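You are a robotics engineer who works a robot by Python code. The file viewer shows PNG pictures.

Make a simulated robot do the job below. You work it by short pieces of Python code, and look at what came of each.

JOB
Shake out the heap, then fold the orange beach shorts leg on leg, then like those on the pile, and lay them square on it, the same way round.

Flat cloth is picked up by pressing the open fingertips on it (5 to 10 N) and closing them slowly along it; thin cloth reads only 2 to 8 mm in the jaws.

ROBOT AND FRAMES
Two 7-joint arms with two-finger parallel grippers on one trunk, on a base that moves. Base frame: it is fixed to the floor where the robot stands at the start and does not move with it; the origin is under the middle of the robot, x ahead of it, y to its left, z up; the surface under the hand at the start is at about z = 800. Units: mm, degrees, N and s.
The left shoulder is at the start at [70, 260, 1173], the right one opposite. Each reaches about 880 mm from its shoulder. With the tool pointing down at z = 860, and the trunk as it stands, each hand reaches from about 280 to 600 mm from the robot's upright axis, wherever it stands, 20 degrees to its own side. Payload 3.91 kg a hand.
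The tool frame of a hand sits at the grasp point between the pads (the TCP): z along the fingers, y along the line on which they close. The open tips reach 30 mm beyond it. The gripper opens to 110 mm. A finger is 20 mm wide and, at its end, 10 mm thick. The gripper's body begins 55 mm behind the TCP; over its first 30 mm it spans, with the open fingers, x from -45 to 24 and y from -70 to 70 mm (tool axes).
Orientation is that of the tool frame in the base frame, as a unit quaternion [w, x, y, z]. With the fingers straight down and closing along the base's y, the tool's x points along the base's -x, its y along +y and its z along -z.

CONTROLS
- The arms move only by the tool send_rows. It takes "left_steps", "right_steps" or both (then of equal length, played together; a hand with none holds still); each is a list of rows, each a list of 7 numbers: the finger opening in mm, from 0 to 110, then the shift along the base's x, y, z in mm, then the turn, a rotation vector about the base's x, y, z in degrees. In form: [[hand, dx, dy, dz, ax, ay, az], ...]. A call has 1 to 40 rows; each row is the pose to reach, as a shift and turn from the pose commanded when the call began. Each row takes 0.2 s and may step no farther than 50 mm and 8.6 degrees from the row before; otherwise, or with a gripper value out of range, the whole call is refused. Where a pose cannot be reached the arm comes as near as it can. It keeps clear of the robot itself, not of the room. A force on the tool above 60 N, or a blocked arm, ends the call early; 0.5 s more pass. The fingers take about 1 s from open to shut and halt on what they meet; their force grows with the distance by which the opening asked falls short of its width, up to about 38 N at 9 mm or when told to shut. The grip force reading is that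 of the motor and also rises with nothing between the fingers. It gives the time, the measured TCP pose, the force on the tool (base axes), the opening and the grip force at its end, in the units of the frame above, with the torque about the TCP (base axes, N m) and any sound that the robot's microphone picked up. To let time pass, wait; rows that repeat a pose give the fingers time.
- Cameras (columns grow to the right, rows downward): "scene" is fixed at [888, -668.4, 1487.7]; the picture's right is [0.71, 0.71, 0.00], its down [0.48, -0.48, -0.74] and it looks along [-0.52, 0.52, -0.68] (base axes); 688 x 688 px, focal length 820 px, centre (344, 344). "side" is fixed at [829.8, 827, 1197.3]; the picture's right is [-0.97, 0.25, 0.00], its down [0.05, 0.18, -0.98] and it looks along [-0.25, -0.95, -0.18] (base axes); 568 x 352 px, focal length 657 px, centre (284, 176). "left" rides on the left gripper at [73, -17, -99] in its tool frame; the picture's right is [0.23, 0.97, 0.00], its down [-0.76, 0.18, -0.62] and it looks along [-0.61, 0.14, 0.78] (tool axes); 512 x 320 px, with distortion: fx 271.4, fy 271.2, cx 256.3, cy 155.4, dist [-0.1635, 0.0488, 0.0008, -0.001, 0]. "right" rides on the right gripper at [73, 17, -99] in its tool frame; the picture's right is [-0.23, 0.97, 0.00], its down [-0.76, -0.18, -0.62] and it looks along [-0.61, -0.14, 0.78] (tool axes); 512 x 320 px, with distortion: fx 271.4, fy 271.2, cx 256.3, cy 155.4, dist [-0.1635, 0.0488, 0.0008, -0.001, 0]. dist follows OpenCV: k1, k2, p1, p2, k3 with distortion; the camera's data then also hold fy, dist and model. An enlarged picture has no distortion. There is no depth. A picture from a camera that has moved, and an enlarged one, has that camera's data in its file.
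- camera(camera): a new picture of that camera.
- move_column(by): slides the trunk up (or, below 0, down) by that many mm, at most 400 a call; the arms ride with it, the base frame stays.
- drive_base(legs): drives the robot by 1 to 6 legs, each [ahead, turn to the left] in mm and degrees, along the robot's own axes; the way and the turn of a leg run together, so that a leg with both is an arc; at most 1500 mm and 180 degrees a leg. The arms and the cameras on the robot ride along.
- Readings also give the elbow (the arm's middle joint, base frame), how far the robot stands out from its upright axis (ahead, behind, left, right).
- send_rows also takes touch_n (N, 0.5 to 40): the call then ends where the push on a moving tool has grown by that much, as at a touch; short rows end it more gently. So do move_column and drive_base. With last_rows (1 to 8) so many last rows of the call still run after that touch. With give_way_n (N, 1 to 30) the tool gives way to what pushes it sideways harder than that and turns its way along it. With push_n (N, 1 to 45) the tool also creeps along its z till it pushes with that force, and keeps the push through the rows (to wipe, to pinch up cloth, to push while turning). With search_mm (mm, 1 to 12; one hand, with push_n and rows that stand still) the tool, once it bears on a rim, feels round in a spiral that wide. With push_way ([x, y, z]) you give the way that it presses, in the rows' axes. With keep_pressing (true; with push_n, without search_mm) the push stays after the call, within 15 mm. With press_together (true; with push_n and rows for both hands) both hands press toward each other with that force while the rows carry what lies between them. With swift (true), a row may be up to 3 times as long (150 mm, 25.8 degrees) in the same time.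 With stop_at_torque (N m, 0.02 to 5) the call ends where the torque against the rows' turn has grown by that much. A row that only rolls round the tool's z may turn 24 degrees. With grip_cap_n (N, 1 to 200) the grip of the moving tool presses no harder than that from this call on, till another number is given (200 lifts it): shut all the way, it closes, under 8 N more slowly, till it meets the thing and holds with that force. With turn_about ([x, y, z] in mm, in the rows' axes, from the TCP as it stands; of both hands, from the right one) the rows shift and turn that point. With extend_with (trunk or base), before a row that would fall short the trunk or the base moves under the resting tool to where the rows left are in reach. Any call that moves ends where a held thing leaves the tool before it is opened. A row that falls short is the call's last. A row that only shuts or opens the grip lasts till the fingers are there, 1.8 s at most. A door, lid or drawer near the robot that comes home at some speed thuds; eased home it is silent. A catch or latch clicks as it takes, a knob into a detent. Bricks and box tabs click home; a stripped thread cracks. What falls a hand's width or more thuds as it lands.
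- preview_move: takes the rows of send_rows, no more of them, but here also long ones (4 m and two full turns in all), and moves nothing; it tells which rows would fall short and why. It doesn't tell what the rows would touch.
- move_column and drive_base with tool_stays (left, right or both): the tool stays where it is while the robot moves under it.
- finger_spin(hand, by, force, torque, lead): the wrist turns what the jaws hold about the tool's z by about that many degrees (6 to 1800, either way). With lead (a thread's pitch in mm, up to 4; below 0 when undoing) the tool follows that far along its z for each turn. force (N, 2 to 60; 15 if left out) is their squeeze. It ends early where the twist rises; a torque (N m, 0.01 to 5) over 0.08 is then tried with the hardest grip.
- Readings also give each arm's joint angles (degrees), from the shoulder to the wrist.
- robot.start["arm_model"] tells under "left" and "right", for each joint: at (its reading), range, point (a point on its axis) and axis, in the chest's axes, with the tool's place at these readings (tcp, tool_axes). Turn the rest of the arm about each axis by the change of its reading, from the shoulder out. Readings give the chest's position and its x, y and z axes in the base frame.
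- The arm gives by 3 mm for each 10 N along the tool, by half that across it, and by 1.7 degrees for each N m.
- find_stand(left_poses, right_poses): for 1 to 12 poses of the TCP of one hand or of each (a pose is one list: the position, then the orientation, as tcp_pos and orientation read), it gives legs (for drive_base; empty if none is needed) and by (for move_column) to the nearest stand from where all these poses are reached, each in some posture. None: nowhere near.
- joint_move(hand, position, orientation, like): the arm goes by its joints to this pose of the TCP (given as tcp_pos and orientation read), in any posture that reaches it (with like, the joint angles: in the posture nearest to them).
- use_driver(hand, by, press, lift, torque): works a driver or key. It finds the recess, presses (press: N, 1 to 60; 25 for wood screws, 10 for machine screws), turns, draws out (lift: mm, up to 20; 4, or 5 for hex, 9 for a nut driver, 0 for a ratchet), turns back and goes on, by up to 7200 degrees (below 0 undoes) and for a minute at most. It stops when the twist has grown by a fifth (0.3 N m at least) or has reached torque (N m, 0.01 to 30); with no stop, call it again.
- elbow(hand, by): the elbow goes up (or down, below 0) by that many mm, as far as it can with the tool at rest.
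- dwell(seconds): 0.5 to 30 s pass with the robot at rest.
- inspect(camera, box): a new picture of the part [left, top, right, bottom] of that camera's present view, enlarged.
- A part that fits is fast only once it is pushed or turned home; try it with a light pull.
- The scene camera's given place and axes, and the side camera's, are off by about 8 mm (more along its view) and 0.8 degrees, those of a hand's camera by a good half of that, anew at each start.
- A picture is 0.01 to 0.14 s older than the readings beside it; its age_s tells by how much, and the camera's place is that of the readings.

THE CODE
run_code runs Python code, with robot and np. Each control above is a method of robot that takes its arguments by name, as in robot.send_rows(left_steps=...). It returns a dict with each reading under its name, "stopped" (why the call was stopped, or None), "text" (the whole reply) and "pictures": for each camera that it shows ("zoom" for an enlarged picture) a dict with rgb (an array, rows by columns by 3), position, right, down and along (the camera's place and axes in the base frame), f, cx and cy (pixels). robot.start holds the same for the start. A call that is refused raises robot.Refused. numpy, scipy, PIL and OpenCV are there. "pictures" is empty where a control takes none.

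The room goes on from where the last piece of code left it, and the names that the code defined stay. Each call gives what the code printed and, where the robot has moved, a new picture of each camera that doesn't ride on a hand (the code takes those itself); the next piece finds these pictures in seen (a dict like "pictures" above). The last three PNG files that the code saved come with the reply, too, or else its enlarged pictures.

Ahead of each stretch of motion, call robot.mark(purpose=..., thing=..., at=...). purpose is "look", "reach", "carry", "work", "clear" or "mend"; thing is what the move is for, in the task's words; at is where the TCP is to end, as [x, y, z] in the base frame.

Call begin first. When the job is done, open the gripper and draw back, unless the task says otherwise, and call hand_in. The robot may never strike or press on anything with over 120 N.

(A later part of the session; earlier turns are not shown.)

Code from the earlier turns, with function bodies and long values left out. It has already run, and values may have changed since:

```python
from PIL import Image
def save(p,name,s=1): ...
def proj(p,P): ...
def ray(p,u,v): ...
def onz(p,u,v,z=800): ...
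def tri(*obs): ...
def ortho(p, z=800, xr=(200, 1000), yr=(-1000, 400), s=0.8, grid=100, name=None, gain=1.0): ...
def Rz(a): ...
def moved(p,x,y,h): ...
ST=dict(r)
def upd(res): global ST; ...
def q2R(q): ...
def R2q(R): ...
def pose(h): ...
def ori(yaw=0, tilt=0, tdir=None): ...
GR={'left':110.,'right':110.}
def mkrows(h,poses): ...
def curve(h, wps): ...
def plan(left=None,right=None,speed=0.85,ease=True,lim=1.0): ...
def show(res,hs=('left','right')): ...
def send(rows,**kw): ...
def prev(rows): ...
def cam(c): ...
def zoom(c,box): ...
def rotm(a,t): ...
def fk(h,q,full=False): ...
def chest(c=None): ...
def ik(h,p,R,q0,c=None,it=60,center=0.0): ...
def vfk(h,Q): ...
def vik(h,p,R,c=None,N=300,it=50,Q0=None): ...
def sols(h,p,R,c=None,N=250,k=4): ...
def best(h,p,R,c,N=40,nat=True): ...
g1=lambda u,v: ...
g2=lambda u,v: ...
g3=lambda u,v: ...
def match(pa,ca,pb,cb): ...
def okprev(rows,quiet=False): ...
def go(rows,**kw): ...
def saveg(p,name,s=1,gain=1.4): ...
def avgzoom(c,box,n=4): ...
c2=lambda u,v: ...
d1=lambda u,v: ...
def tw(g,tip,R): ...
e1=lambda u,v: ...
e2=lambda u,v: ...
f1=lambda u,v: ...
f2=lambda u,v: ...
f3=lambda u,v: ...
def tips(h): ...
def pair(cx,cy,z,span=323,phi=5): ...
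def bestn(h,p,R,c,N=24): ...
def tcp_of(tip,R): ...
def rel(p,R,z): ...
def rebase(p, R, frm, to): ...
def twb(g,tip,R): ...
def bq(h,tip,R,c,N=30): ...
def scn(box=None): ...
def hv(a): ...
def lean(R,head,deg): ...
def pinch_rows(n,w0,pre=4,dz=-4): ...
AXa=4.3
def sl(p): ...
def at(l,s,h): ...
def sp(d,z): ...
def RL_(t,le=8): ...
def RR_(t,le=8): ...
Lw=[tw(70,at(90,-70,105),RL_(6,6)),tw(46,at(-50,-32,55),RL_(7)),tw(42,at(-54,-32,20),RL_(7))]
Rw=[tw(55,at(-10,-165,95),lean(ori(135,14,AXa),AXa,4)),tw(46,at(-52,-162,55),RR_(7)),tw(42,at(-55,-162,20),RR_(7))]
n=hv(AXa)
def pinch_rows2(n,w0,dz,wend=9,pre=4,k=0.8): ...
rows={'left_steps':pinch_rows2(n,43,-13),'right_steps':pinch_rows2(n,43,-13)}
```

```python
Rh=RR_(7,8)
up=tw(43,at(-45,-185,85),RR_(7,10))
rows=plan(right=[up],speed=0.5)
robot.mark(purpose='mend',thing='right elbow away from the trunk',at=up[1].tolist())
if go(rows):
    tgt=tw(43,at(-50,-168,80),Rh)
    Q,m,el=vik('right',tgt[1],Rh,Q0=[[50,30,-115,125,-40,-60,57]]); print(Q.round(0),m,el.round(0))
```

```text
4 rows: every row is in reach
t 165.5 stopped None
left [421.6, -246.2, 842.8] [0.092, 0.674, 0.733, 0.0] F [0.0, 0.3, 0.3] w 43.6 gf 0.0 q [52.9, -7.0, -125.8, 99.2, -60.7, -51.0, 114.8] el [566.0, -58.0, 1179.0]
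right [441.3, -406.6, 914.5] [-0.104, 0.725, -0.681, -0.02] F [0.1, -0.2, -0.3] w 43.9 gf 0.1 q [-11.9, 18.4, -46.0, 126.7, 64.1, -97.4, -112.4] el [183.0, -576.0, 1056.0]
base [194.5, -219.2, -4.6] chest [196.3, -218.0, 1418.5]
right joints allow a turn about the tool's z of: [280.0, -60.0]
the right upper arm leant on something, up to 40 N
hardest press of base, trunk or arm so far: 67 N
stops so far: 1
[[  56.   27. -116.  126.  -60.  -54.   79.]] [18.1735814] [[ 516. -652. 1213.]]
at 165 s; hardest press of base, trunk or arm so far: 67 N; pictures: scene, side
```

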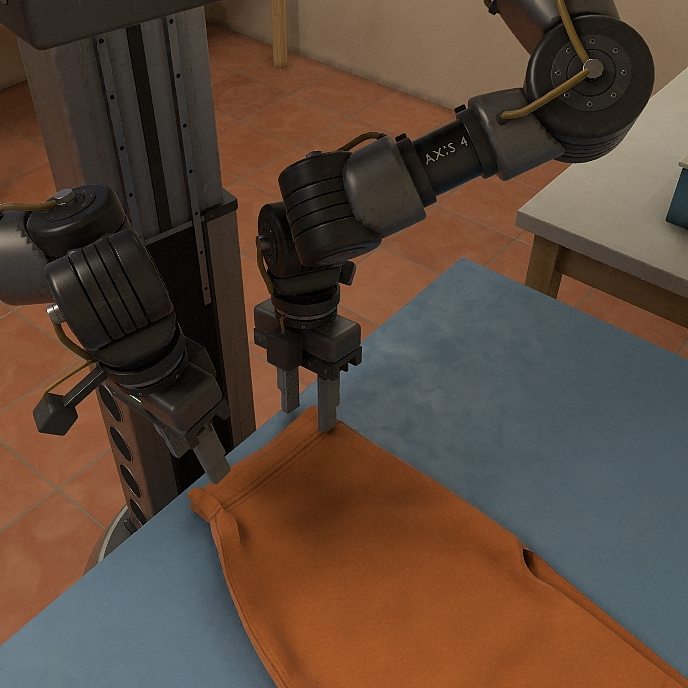

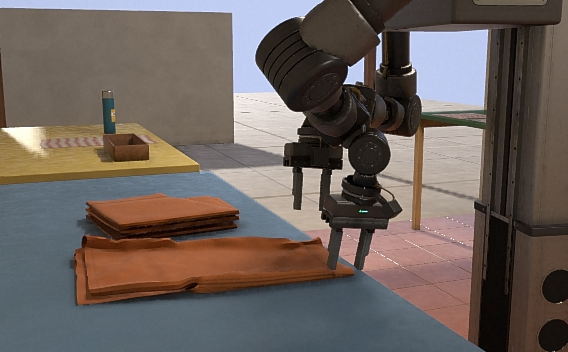

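```python
tgt=tw(43,at(-45,-175,80),RR_(7,10))
Q,m,el=vik('right',tgt[1],tgt[2],Q0=[[55,30,-115,126,-45,-54,65]]); print(Q.round(0),m,el.round(0))
robot.mark(purpose='mend',thing='right elbow away from the trunk',at=tgt[1].tolist())
try:
    res=upd(robot.joint_move(hand='right',position=tgt[1].tolist(),orientation=R2q(tgt[2]),like=Q[0].tolist())); show(res)
except robot.Refused as e: print('refused',e)
def arc(R_,s,le): return [tw(0,at(-40,s,6),R_(7,le)),tw(0,at(-15,s,75),R_(12,le)),tw(0,at(70,s,165),R_(22,le)),tw(0,at(200,s,210),R_(33,le)),tw(0,at(320,s,178),R_(36,le))]
okprev(plan(left=[tw(43,at(-53,-32,6),RL_(7))]+arc(RL_,-32,8),right=[tw(43,at(-55,-162,6),RR_(7))]+arc(RR_,-162,8)))
```

```text
[[  57.   31. -117.  126.  -51.  -53.   70.]] [18.32506435] [[ 508. -675. 1224.]]
t 169.3 stopped None
left [421.7, -246.0, 842.8] [0.092, 0.674, 0.733, 0.0] F [0.1, 0.4, 0.4] w 43.6 gf 0.1 q [52.9, -7.0, -125.8, 99.3, -60.9, -51.0, 115.0] el [566.0, -58.0, 1179.0]
right [441.0, -396.8, 909.1] [-0.104, 0.726, -0.679, -0.022] F [-0.1, -0.2, -0.3] w 43.9 gf 0.0 q [55.8, 31.6, -114.7, 125.8, -52.8, -53.1, 69.9] el [502.0, -678.0, 1218.0]
base [194.5, -219.2, -4.6] chest [196.5, -217.7, 1417.9]
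hardest press of base, trunk or arm so far: 67 N
stops so far: 1
14 rows: every row is in reach
at 169 s; hardest press of base, trunk or arm so far: 67 N; pictures: scene, side
```

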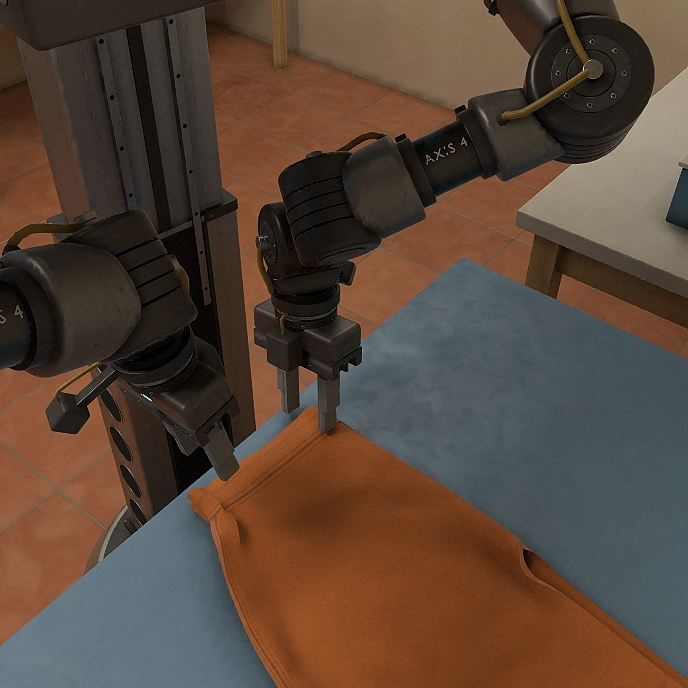

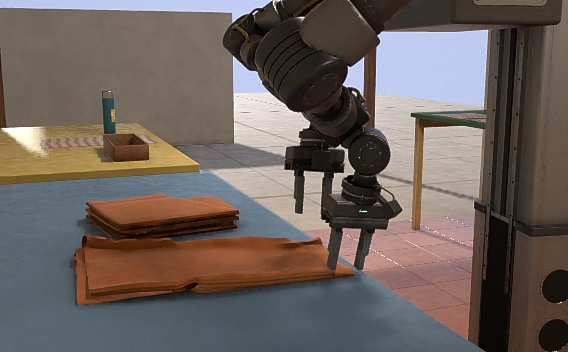

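```python
Lw=[tw(43,at(-53,-32,13),RL_(7)),tw(43,at(-53,-32,12),RL_(7)),tw(43,at(-53,-32,6),RL_(7))]
Rw=[tw(43,at(-53,-163,35),RR_(7)),tw(43,at(-55,-162,13),RR_(7)),tw(43,at(-55,-162,6),RR_(7))]
robot.mark(purpose='reach',thing='shorts: waistband',at=Rw[-1][1].tolist())
rows=plan(left=Lw,right=Rw,speed=0.3)
if go(rows): print(tips('left'),tips('right'))
```

```text
6 rows: every row is in reach
t 170.8 stopped None
left [421.5, -246.6, 835.9] [0.092, 0.674, 0.733, 0.0] F [0.0, -0.5, 1.5] w 43.6 gf 0.0 q [50.2, -4.9, -122.9, 97.7, -60.6, -52.7, 110.1] el [558.0, -44.0, 1165.0]
right [430.6, -384.7, 835.8] [-0.093, 0.728, -0.679, -0.012] F [-0.1, -0.1, 0.9] w 43.9 gf 0.1 q [47.4, 29.1, -116.8, 112.3, -37.7, -53.5, 53.1] el [475.0, -662.0, 1175.0]
base [194.6, -219.2, -4.6] chest [196.4, -218.1, 1418.3]
left joints allow a turn about the tool's z of: [300.0, -270.0]
right joints allow a turn about the tool's z of: [290.0, -240.0]
hardest press of base, trunk or arm so far: 67 N
stops so far: 1
[ 425.54604266 -250.32037211  806.40782527] [ 433.86525428 -380.14805155  806.32767604]
at 171 s; hardest press of base, trunk or arm so far: 67 N; pictures: scene, side
```

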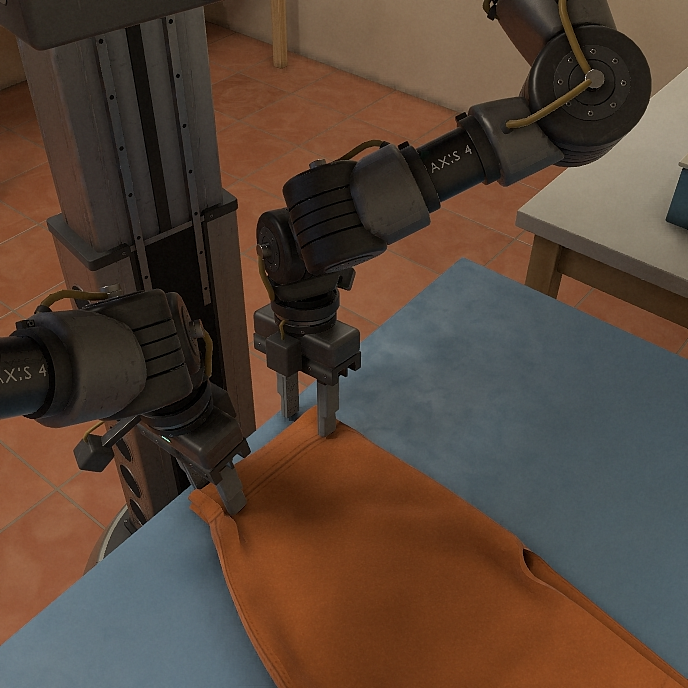

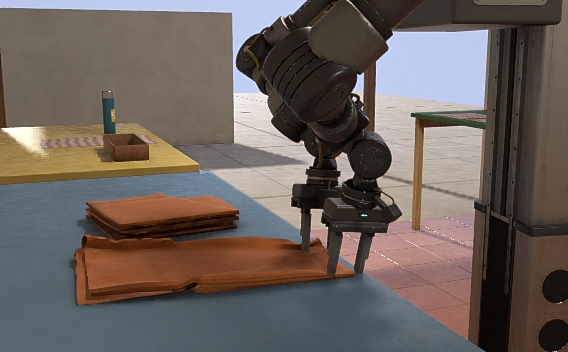

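```python
def pinch3(n,w0,dz0,dz1,wend=9,k=0.8):
    rows=[[w0,0,0,dz0,0,0,0]]*2
    for w in list(np.arange(w0-7,5,-7))+[0,0]:
        f=(w0-max(w,wend))/(w0-wend); s=f*(w0-wend)/2*k
        rows.append([float(w),float(n[0]*s),float(n[1]*s),dz0+f*(dz1-dz0),0,0,0])
    return rows
rows={'left_steps':pinch3(n,43,-2.6,-2.0),'right_steps':pinch3(n,43,-2.8,-2.2)}
robot.mark(purpose='reach',thing='shorts: pinch the waistband',at=(pose('left')[0]+n*14).tolist())
if go(rows):
    print(tips('left'),tips('right'),sl(tips('left')),sl(tips('right')))
    saveg(cam('left'),'l4.png',2,1.3); saveg(cam('right'),'r4.png',2,1.3)
    saveg(zoom('side',[270,190,400,300]),'c2.png',2.4,1.3)
```

```text
9 rows: every row is in reach
t 177.9 stopped None
left [434.1, -245.8, 835.0] [0.094, 0.675, 0.732, -0.005] F [-0.6, -1.2, 4.9] w 3.2 gf 9.8 q [51.3, -3.7, -122.6, 97.2, -57.8, -51.2, 106.5] el [565.0, -37.0, 1170.0]
right [443.5, -381.6, 837.9] [-0.097, 0.725, -0.682, -0.013] F [-0.3, 1.7, 13.0] w 5.8 gf 25.8 q [48.1, 29.0, -115.6, 111.4, -38.3, -52.0, 53.2] el [479.0, -661.0, 1178.0]
base [194.5, -219.2, -4.6] chest [195.1, -217.2, 1418.3]
left joints allow a turn about the tool's z of: [290.0, -260.0]
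right joints allow a turn about the tool's z of: [290.0, -240.0]
hardest press of base, trunk or arm so far: 67 N
stops so far: 1
[ 438.02476332 -249.82535214  805.53149524] [ 446.90262734 -376.85009322  808.47449214] (np.float64(-40.554480747658154), np.float64(-32.87717366120199)) (np.float64(-41.22576009348319), np.float64(-160.2100079957083))
at 178 s; hardest press of base, trunk or arm so far: 67 N; pictures: scene, side, l4.png, r4.png, c2.png
```

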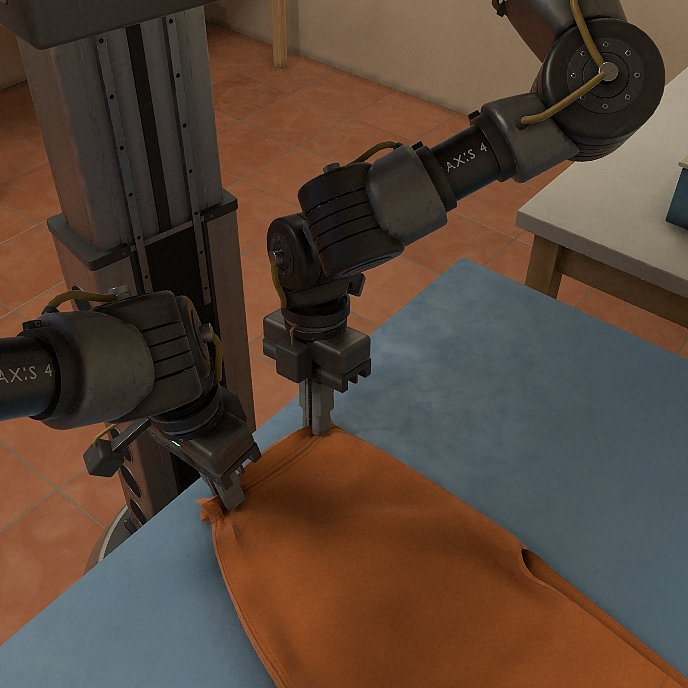

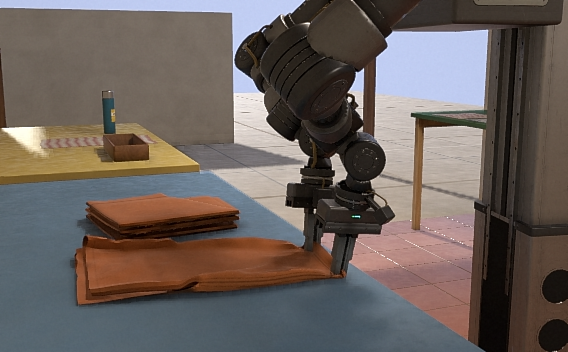

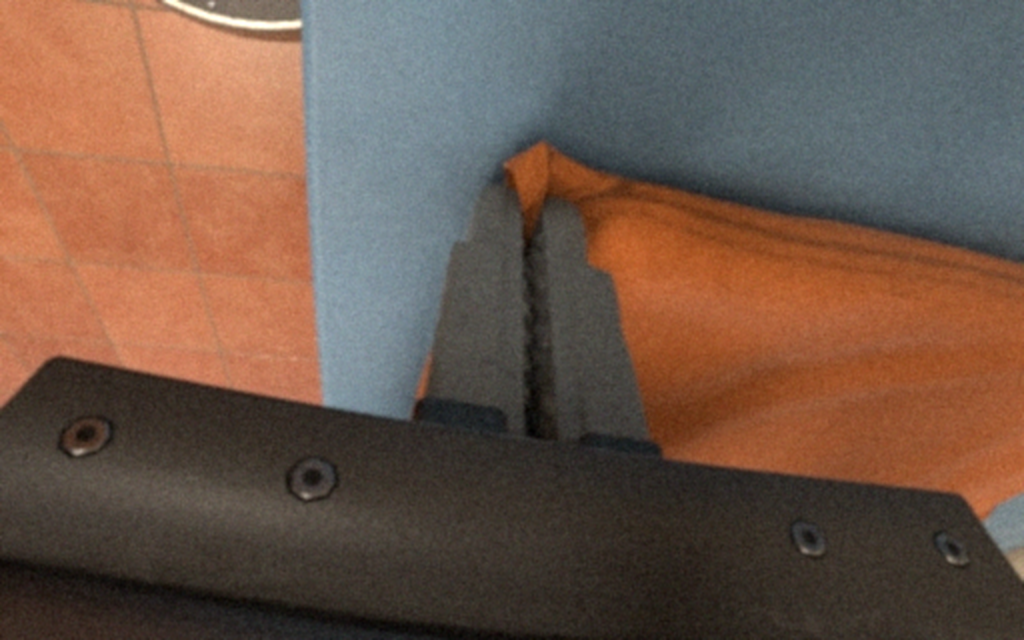

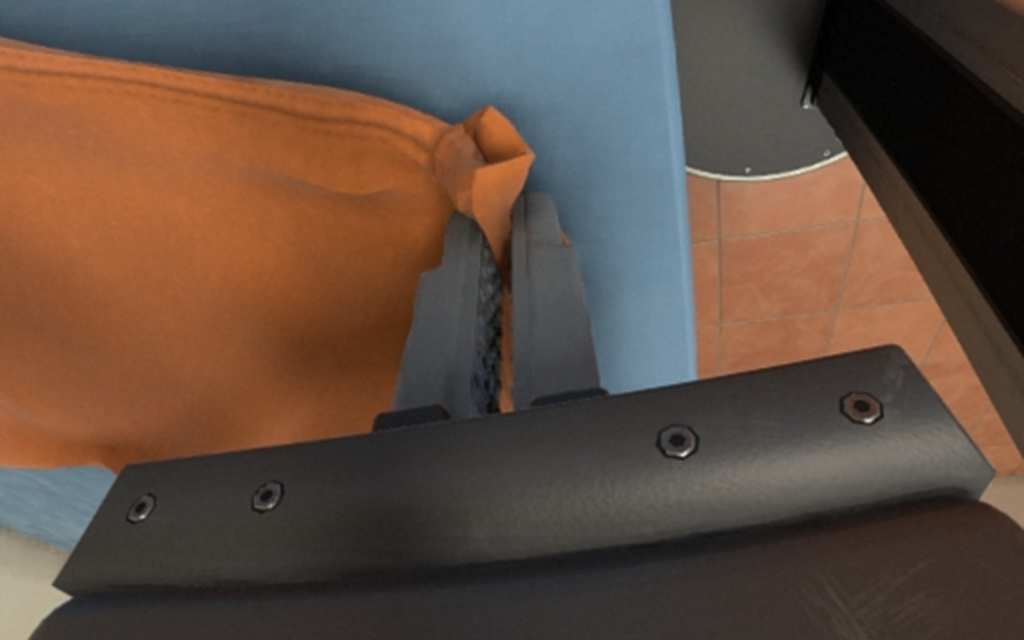

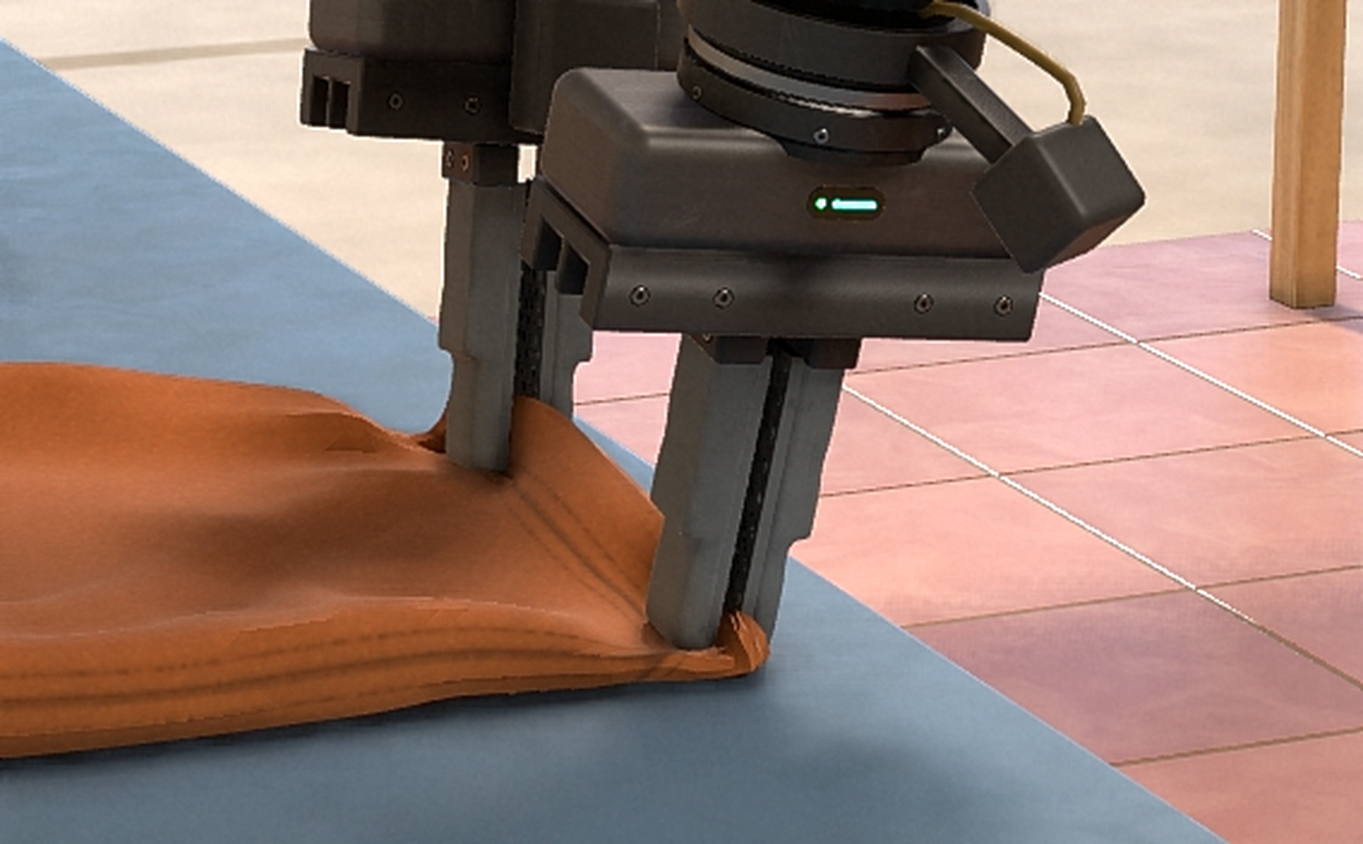

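```python
Lw=[tw(0,at(-34,-33,35),RL_(9)),tw(0,at(-10,-33,80),RL_(13))]
Rw=[tw(0,at(-34,-161,35),RR_(9)),tw(0,at(-10,-161,80),RR_(13))]
robot.mark(purpose='work',thing='shorts: fold the waistband over the legs',at=tcp_of(at(433,-33,18),RL_(33)).tolist())
if go(plan(left=Lw,right=Rw,speed=0.45)):
    saveg(cam('left'),'l4.png',2,1.3); saveg(cam('right'),'r4.png',2,1.3)
    saveg(zoom('side',[230,170,400,310]),'c2.png',2.4,1.3)
```

```text
4 rows: every row is in reach
t 179.2 stopped None
left [462.4, -244.3, 908.1] [0.125, 0.666, 0.734, 0.037] F [0.1, -1.0, -0.3] w 3.2 gf 9.4 q [62.5, -11.3, -124.5, 108.6, -76.1, -49.1, 135.7] el [594.0, -88.0, 1234.0]
right [472.0, -381.8, 904.4] [-0.125, 0.723, -0.678, 0.028] F [0.2, 1.1, -0.7] w 5.4 gf 24.9 q [55.3, 27.1, -112.8, 122.2, -57.3, -57.7, 73.6] el [513.0, -652.0, 1209.0]
base [194.6, -219.2, -4.6] chest [196.4, -218.1, 1418.2]
left joints allow a turn about the tool's z of: [310.0, -40.0]
right joints allow a turn about the tool's z of: [100.0, -260.0]
hardest press of base, trunk or arm so far: 67 N
stops so far: 1
at 179 s; hardest press of base, trunk or arm so far: 67 N; pictures: scene, side, l4.png, r4.png, c2.png
```

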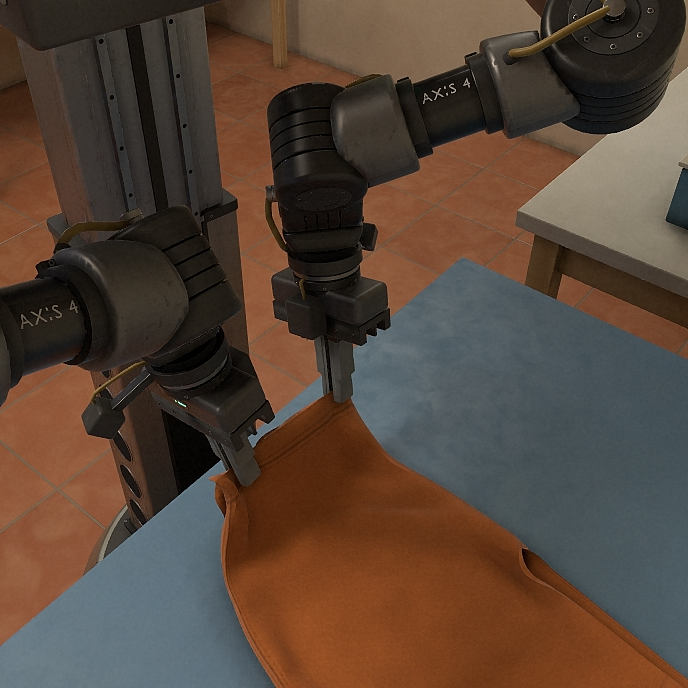

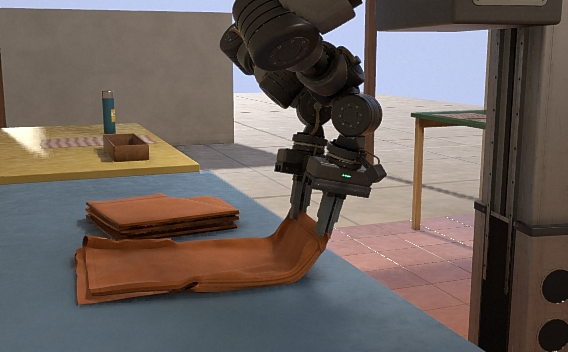

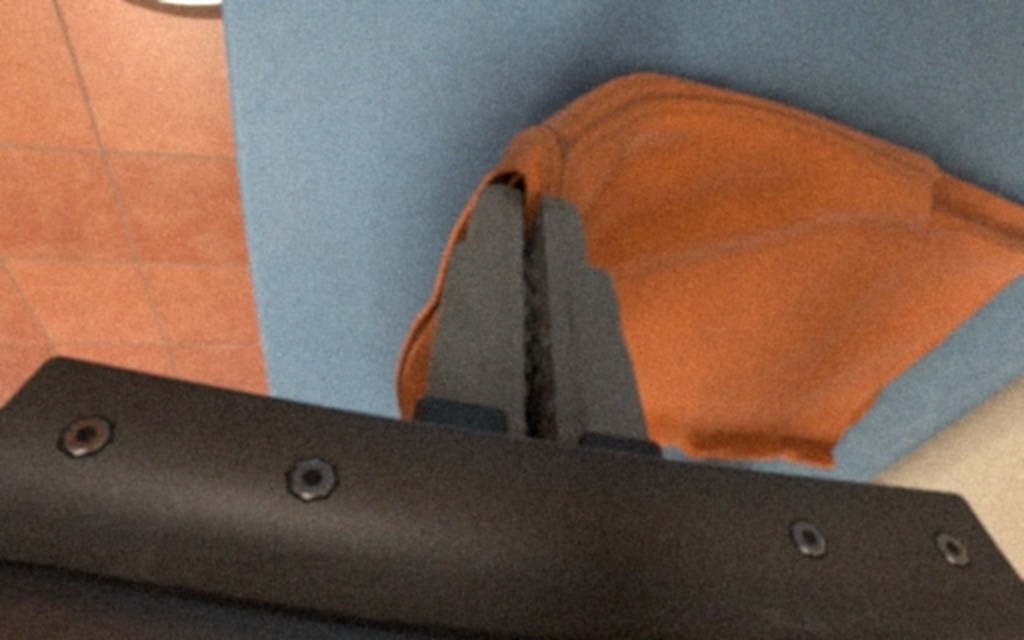

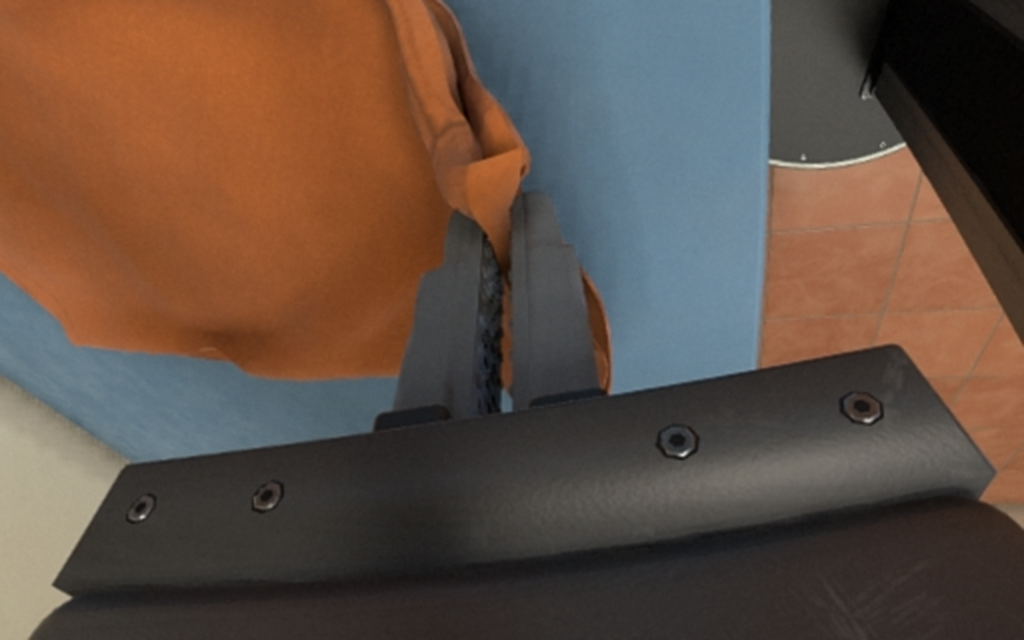

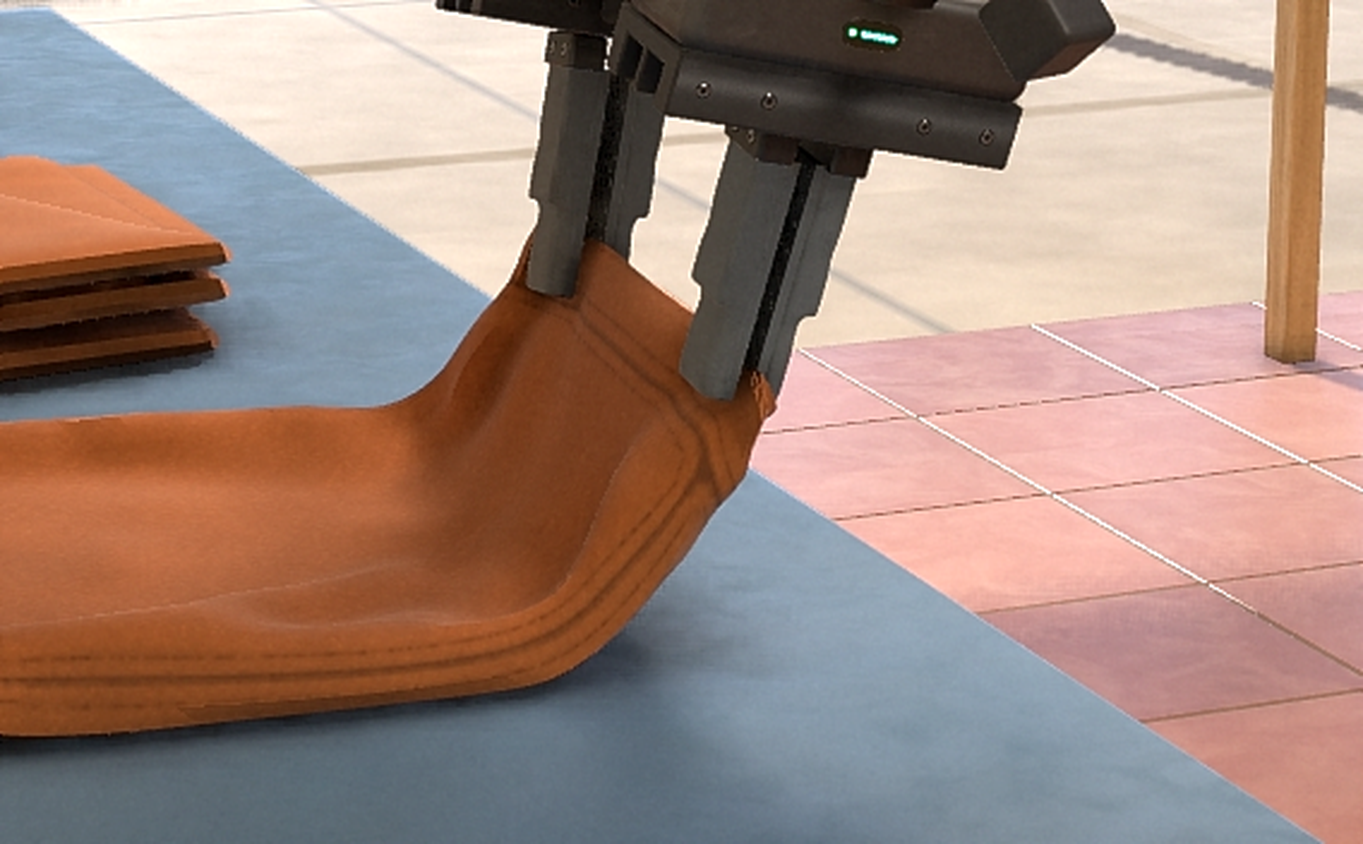

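```python
pts=[(70,165,20),(200,212,28),(325,180,32)]
Lw=[tw(0,at(l,-33,h),RL_(t)) for l,h,t in pts]; Rw=[tw(0,at(l,-161,h),RR_(t)) for l,h,t in pts]
if go(plan(left=Lw,right=Rw,speed=0.7)):
    saveg(cam('left'),'l4.png',2,1.3); saveg(cam('right'),'r4.png',2,1.3)
    saveg(zoom('side',[40,140,340,330]),'c2.png',2.4,1.3)
```

```text
11 rows: every row is in reach
t 182.5 stopped None
left [787.2, -219.4, 1004.9] [0.237, 0.641, 0.713, 0.156] F [0.0, -0.3, -0.4] w 3.2 gf 9.2 q [84.9, 3.1, -122.1, 86.8, -50.8, -35.9, 92.6] el [661.0, 0.0, 1368.0]
right [796.6, -354.9, 1005.4] [-0.246, 0.689, -0.668, 0.137] F [-0.3, 0.6, -0.9] w 5.4 gf 23.8 q [75.3, 20.1, -104.7, 88.4, -42.8, -35.0, 49.9] el [588.0, -612.0, 1318.0]
base [194.6, -219.2, -4.6] chest [196.6, -217.7, 1418.3]
left joints allow a turn about the tool's z of: [280.0, -270.0]
right joints allow a turn about the tool's z of: [250.0, -250.0]
hardest press of base, trunk or arm so far: 67 N
stops so far: 1
at 183 s; hardest press of base, trunk or arm so far: 67 N; pictures: scene, side, l4.png, r4.png, c2.png
```

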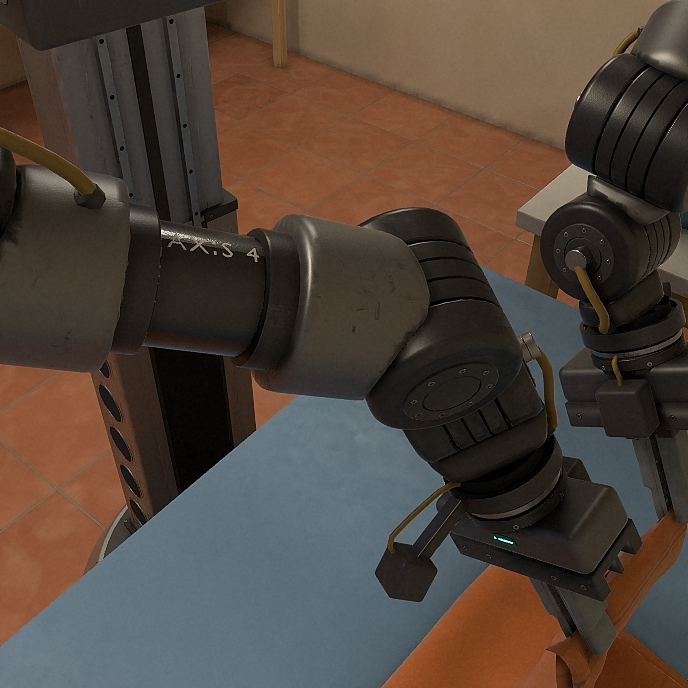

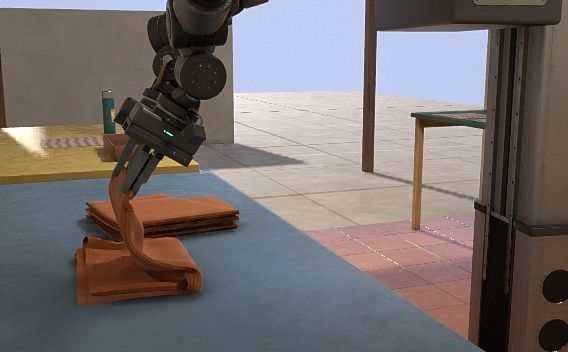

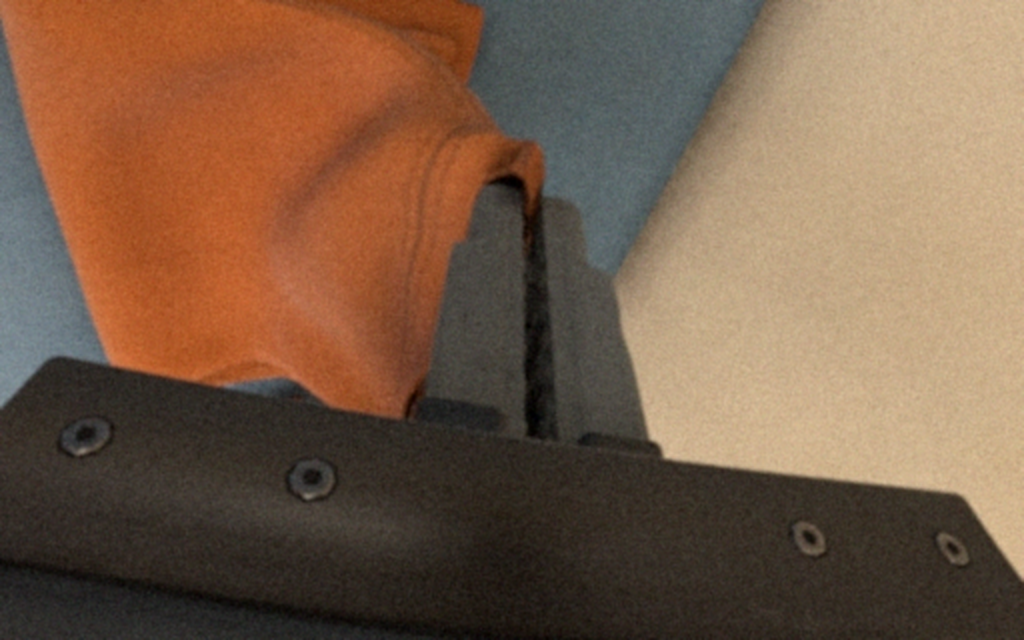

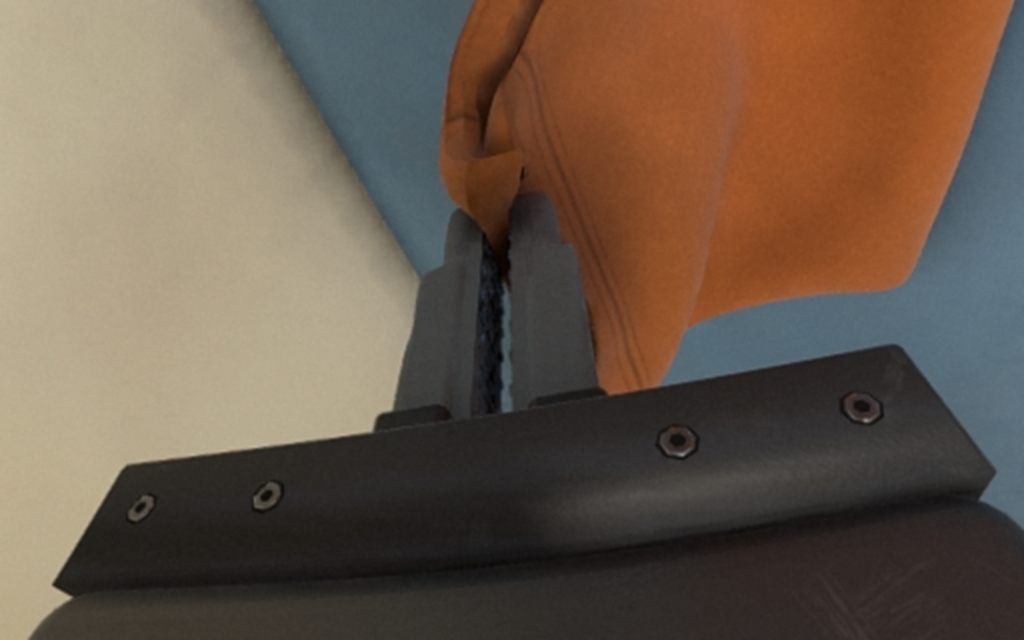

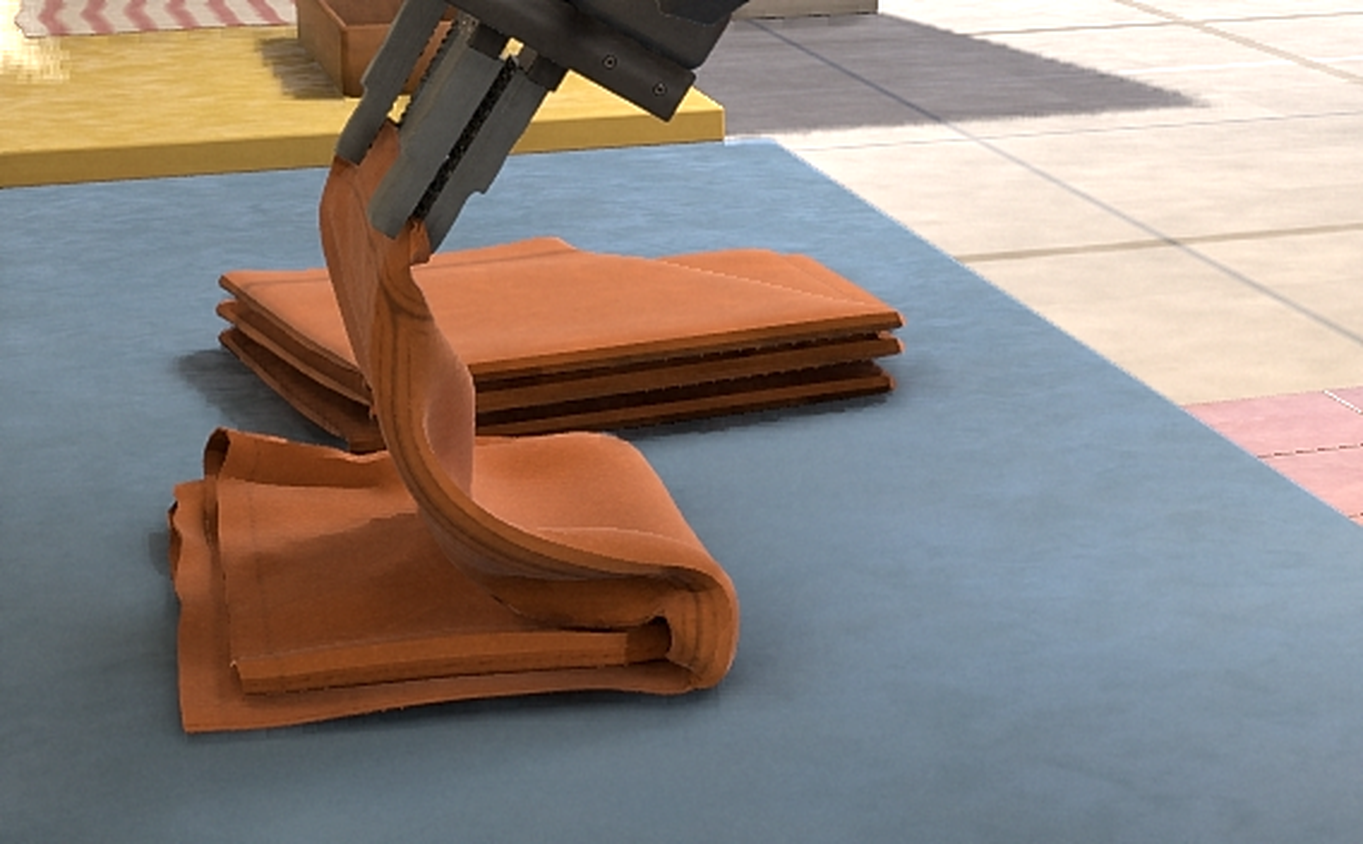

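```python
print(ST.keys() if hasattr(ST,'keys') else ST)
for h in ('left','right'):
    print(h, tips(h), sl(tips(h)))
p=scn([200,150,688,638]); save(p,'a.png',1)
p2=zoom('side',[0,60,568,352]); save(p2,'b.png',1)
```

```text
dict_keys(['stopped', 'text', 'time', 'left_tcp_pos', 'left_orientation', 'left_contact_force', 'left_ft_torque', 'left_width', 'left_finger_force', 'left_joint angles', 'left_elbow', 'right_tcp_pos', 'right_orientation', 'right_contact_force', 'right_ft_torque', 'right_width', 'right_finger_force', 'right_joint angles', 'right_elbow', 'trunk travel left (down, up)', 'robot x, y, heading', 'stands out', 'chest position', 'chest axes', 'pictures', 'right hand out of reach, approached as far as the arm can', "right joints allow a turn about the tool's z of", 'left_mean force', 'right_mean force', "left joints allow a turn about the tool's z of", 'the right upper arm leant on something, up to 73 N', 'hardest press of base, trunk or arm so far', 'stops so far', 'stopped in row 3 (right hand)', 'the right upper arm leant on something, up to 40 N'])
left [ 803.34257493 -221.84193827  979.73148371] (np.float64(325.83317074318194), np.float64(-32.36359377009677))
right [ 812.11969047 -350.22239585  980.15600612] (np.float64(324.9597766169492), np.float64(-161.04077444654035))
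at 183 s; hardest press of base, trunk or arm so far: 67 N; pictures: a.png, b.png
```

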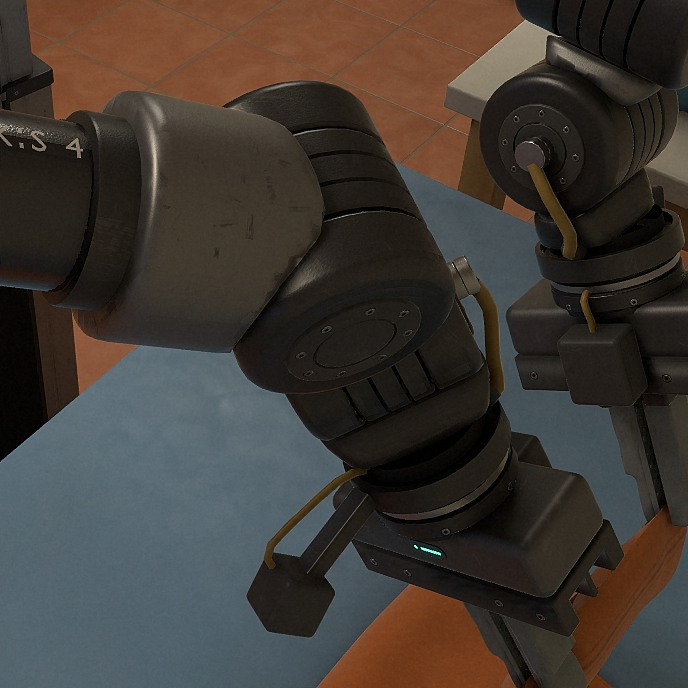

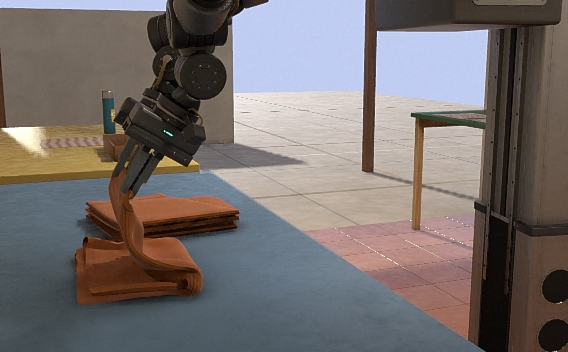

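```python
p2=zoom('side',[60,170,270,320]); saveg(p2,'a.png',1.5,1.3) if False else None
import inspect as _i
Image.fromarray(np.clip(np.array(p2['rgb'])*1.3,0,255).astype(np.uint8)).resize((1136,812)).save('a.png')
pl=cam('left'); pr=cam('right')
Image.fromarray(np.hstack([pl['rgb'],pr['rgb']])).resize((1536,480)).save('b.png')
ps=scn(); Image.fromarray(np.clip(np.array(ps['rgb'])*1.4,0,255).astype(np.uint8)).save('c.png')
```

```text
at 183 s; hardest press of base, trunk or arm so far: 67 N; pictures: a.png, b.png, c.png
```

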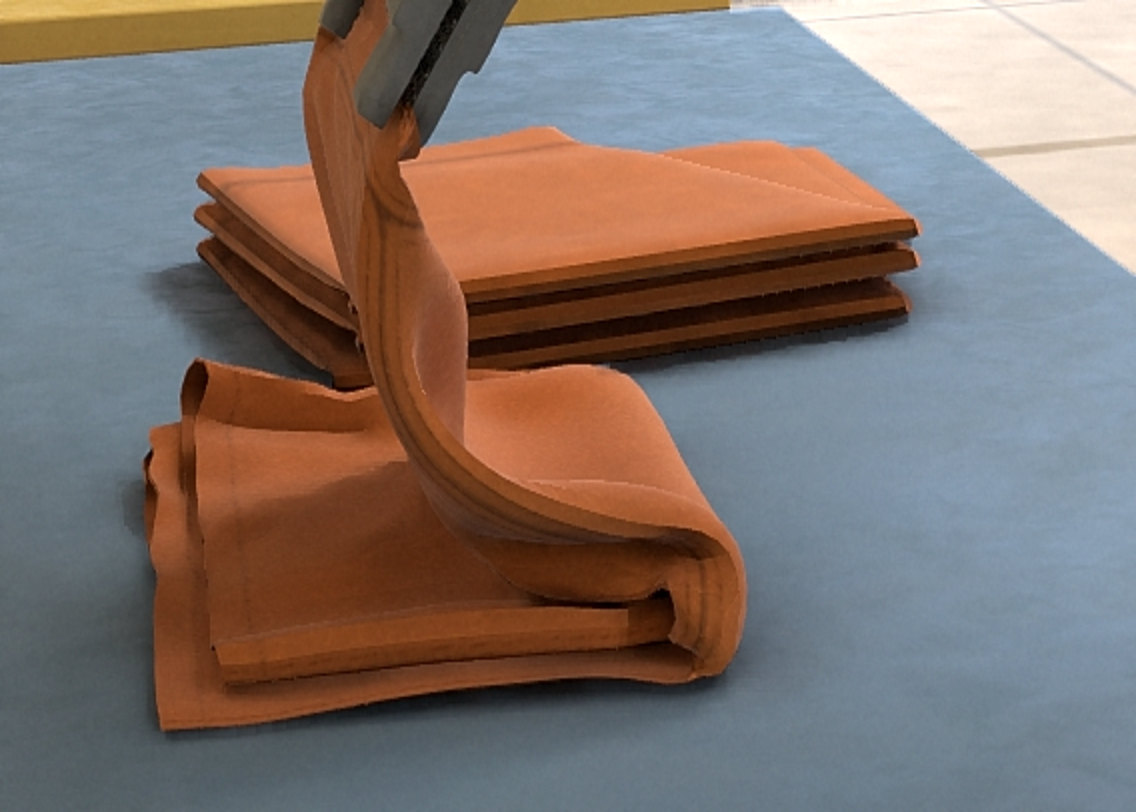

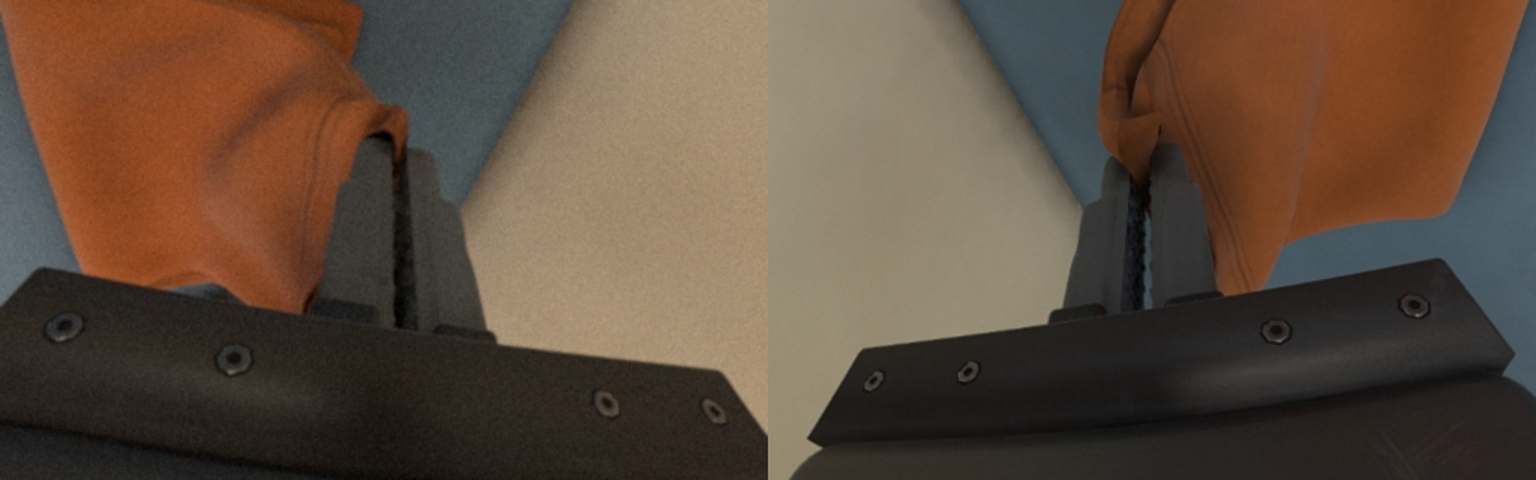

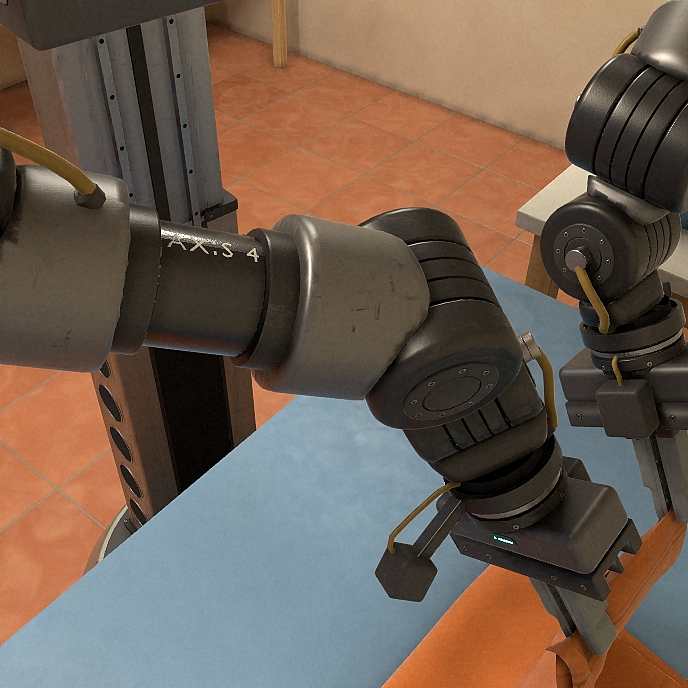

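```python
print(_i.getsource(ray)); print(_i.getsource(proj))
print(p2['rgb'].shape, p2['f'],p2['cx'],p2['cy'])
H,W=p2['rgb'].shape[:2]
def onplane(p,uv,P0,n):
    o=np.array(p['position']); d=ray(p,uv) if not isinstance(ray(p,uv),tuple) else ray(p,uv)[1]
    d=np.array(d); t=np.dot(P0-o,n)/np.dot(d,n); return o+t*d
pts=[(395,135),(378,165),(375,220),(380,300),(395,380),(430,440),(500,495),(600,520),(690,528),(730,555),(745,610),(735,660),(700,678),(600,680),(400,697),(160,728)]
Q=[onplane(p2,(u*W/1136,v*H/812),at(0,-10,0),hv(AXa+90)) for u,v in pts]
L=0
for i,q in enumerate(Q):
    if i: L+=np.linalg.norm(q-Q[i-1])
    print(pts[i],np.round(sl(q),0),round(q[2]-800),round(L))
print(proj(p2,tips('left'))*[1136/W,812/H])
```

```text
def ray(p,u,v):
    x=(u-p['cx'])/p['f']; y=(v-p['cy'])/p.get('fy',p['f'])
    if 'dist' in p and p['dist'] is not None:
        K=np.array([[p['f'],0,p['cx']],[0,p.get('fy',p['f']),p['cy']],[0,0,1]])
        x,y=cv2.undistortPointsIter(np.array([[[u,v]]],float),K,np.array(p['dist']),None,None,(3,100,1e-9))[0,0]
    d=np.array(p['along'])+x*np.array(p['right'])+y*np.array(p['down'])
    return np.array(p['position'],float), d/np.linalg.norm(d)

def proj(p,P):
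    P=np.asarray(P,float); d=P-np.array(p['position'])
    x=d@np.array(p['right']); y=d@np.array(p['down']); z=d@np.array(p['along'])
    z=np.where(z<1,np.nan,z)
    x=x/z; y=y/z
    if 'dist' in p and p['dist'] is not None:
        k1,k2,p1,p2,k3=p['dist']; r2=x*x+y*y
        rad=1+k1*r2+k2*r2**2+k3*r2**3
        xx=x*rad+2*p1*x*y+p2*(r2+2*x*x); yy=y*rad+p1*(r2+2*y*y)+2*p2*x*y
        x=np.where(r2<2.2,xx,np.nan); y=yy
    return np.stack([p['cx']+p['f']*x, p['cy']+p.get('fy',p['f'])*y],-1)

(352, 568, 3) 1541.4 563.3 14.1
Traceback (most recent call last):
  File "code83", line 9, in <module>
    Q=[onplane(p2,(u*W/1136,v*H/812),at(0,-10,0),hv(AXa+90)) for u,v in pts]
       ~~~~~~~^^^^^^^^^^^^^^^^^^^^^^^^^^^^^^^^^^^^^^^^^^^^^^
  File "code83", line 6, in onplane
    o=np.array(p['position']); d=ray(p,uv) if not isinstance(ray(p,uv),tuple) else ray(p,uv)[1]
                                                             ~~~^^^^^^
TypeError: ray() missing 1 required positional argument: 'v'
at 183 s; hardest press of base, trunk or arm so far: 67 N; pictures: none, as the robot has not moved
```

```python
def onplane(p,uv,P0,n):
    o,d=ray(p,*uv); t=np.dot(P0-o,n)/np.dot(d,n); return o+t*d
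Q=[onplane(p2,(u*W/1136,v*H/812),at(0,-20,0),hv(AXa+90)) for u,v in pts]
L=0
for i,q in enumerate(Q):
    if i: L+=np.linalg.norm(q-Q[i-1])
    print(pts[i],np.round(sl(q),0),round(q[2]-800),round(L))
print(proj(p2,tips('left'))*[1136/W,812/H])
```

```text
(395, 135) [336. -20.] 178 0
(378, 165) [342. -20.] 170 10
(375, 220) [343. -20.] 153 27
(380, 300) [343. -20.] 129 51
(395, 380) [339. -20.] 105 76
(430, 440) [328. -20.] 86 98
(500, 495) [305. -20.] 66 128
(600, 520) [271. -20.] 55 164
(690, 528) [240. -20.] 49 196
(730, 555) [226. -20.] 39 213
(745, 610) [221. -20.] 20 232
(735, 660) [225. -20.] 5 248
(700, 678) [238. -20.] 0 261
(600, 680) [273. -20.] 4 297
(400, 697) [341. -20.] 7 366
(160, 728) [420. -20.] 8 444
[421.28539057 118.93858861]
at 183 s; hardest press of base, trunk or arm so far: 67 N; pictures: none, as the robot has not moved
```

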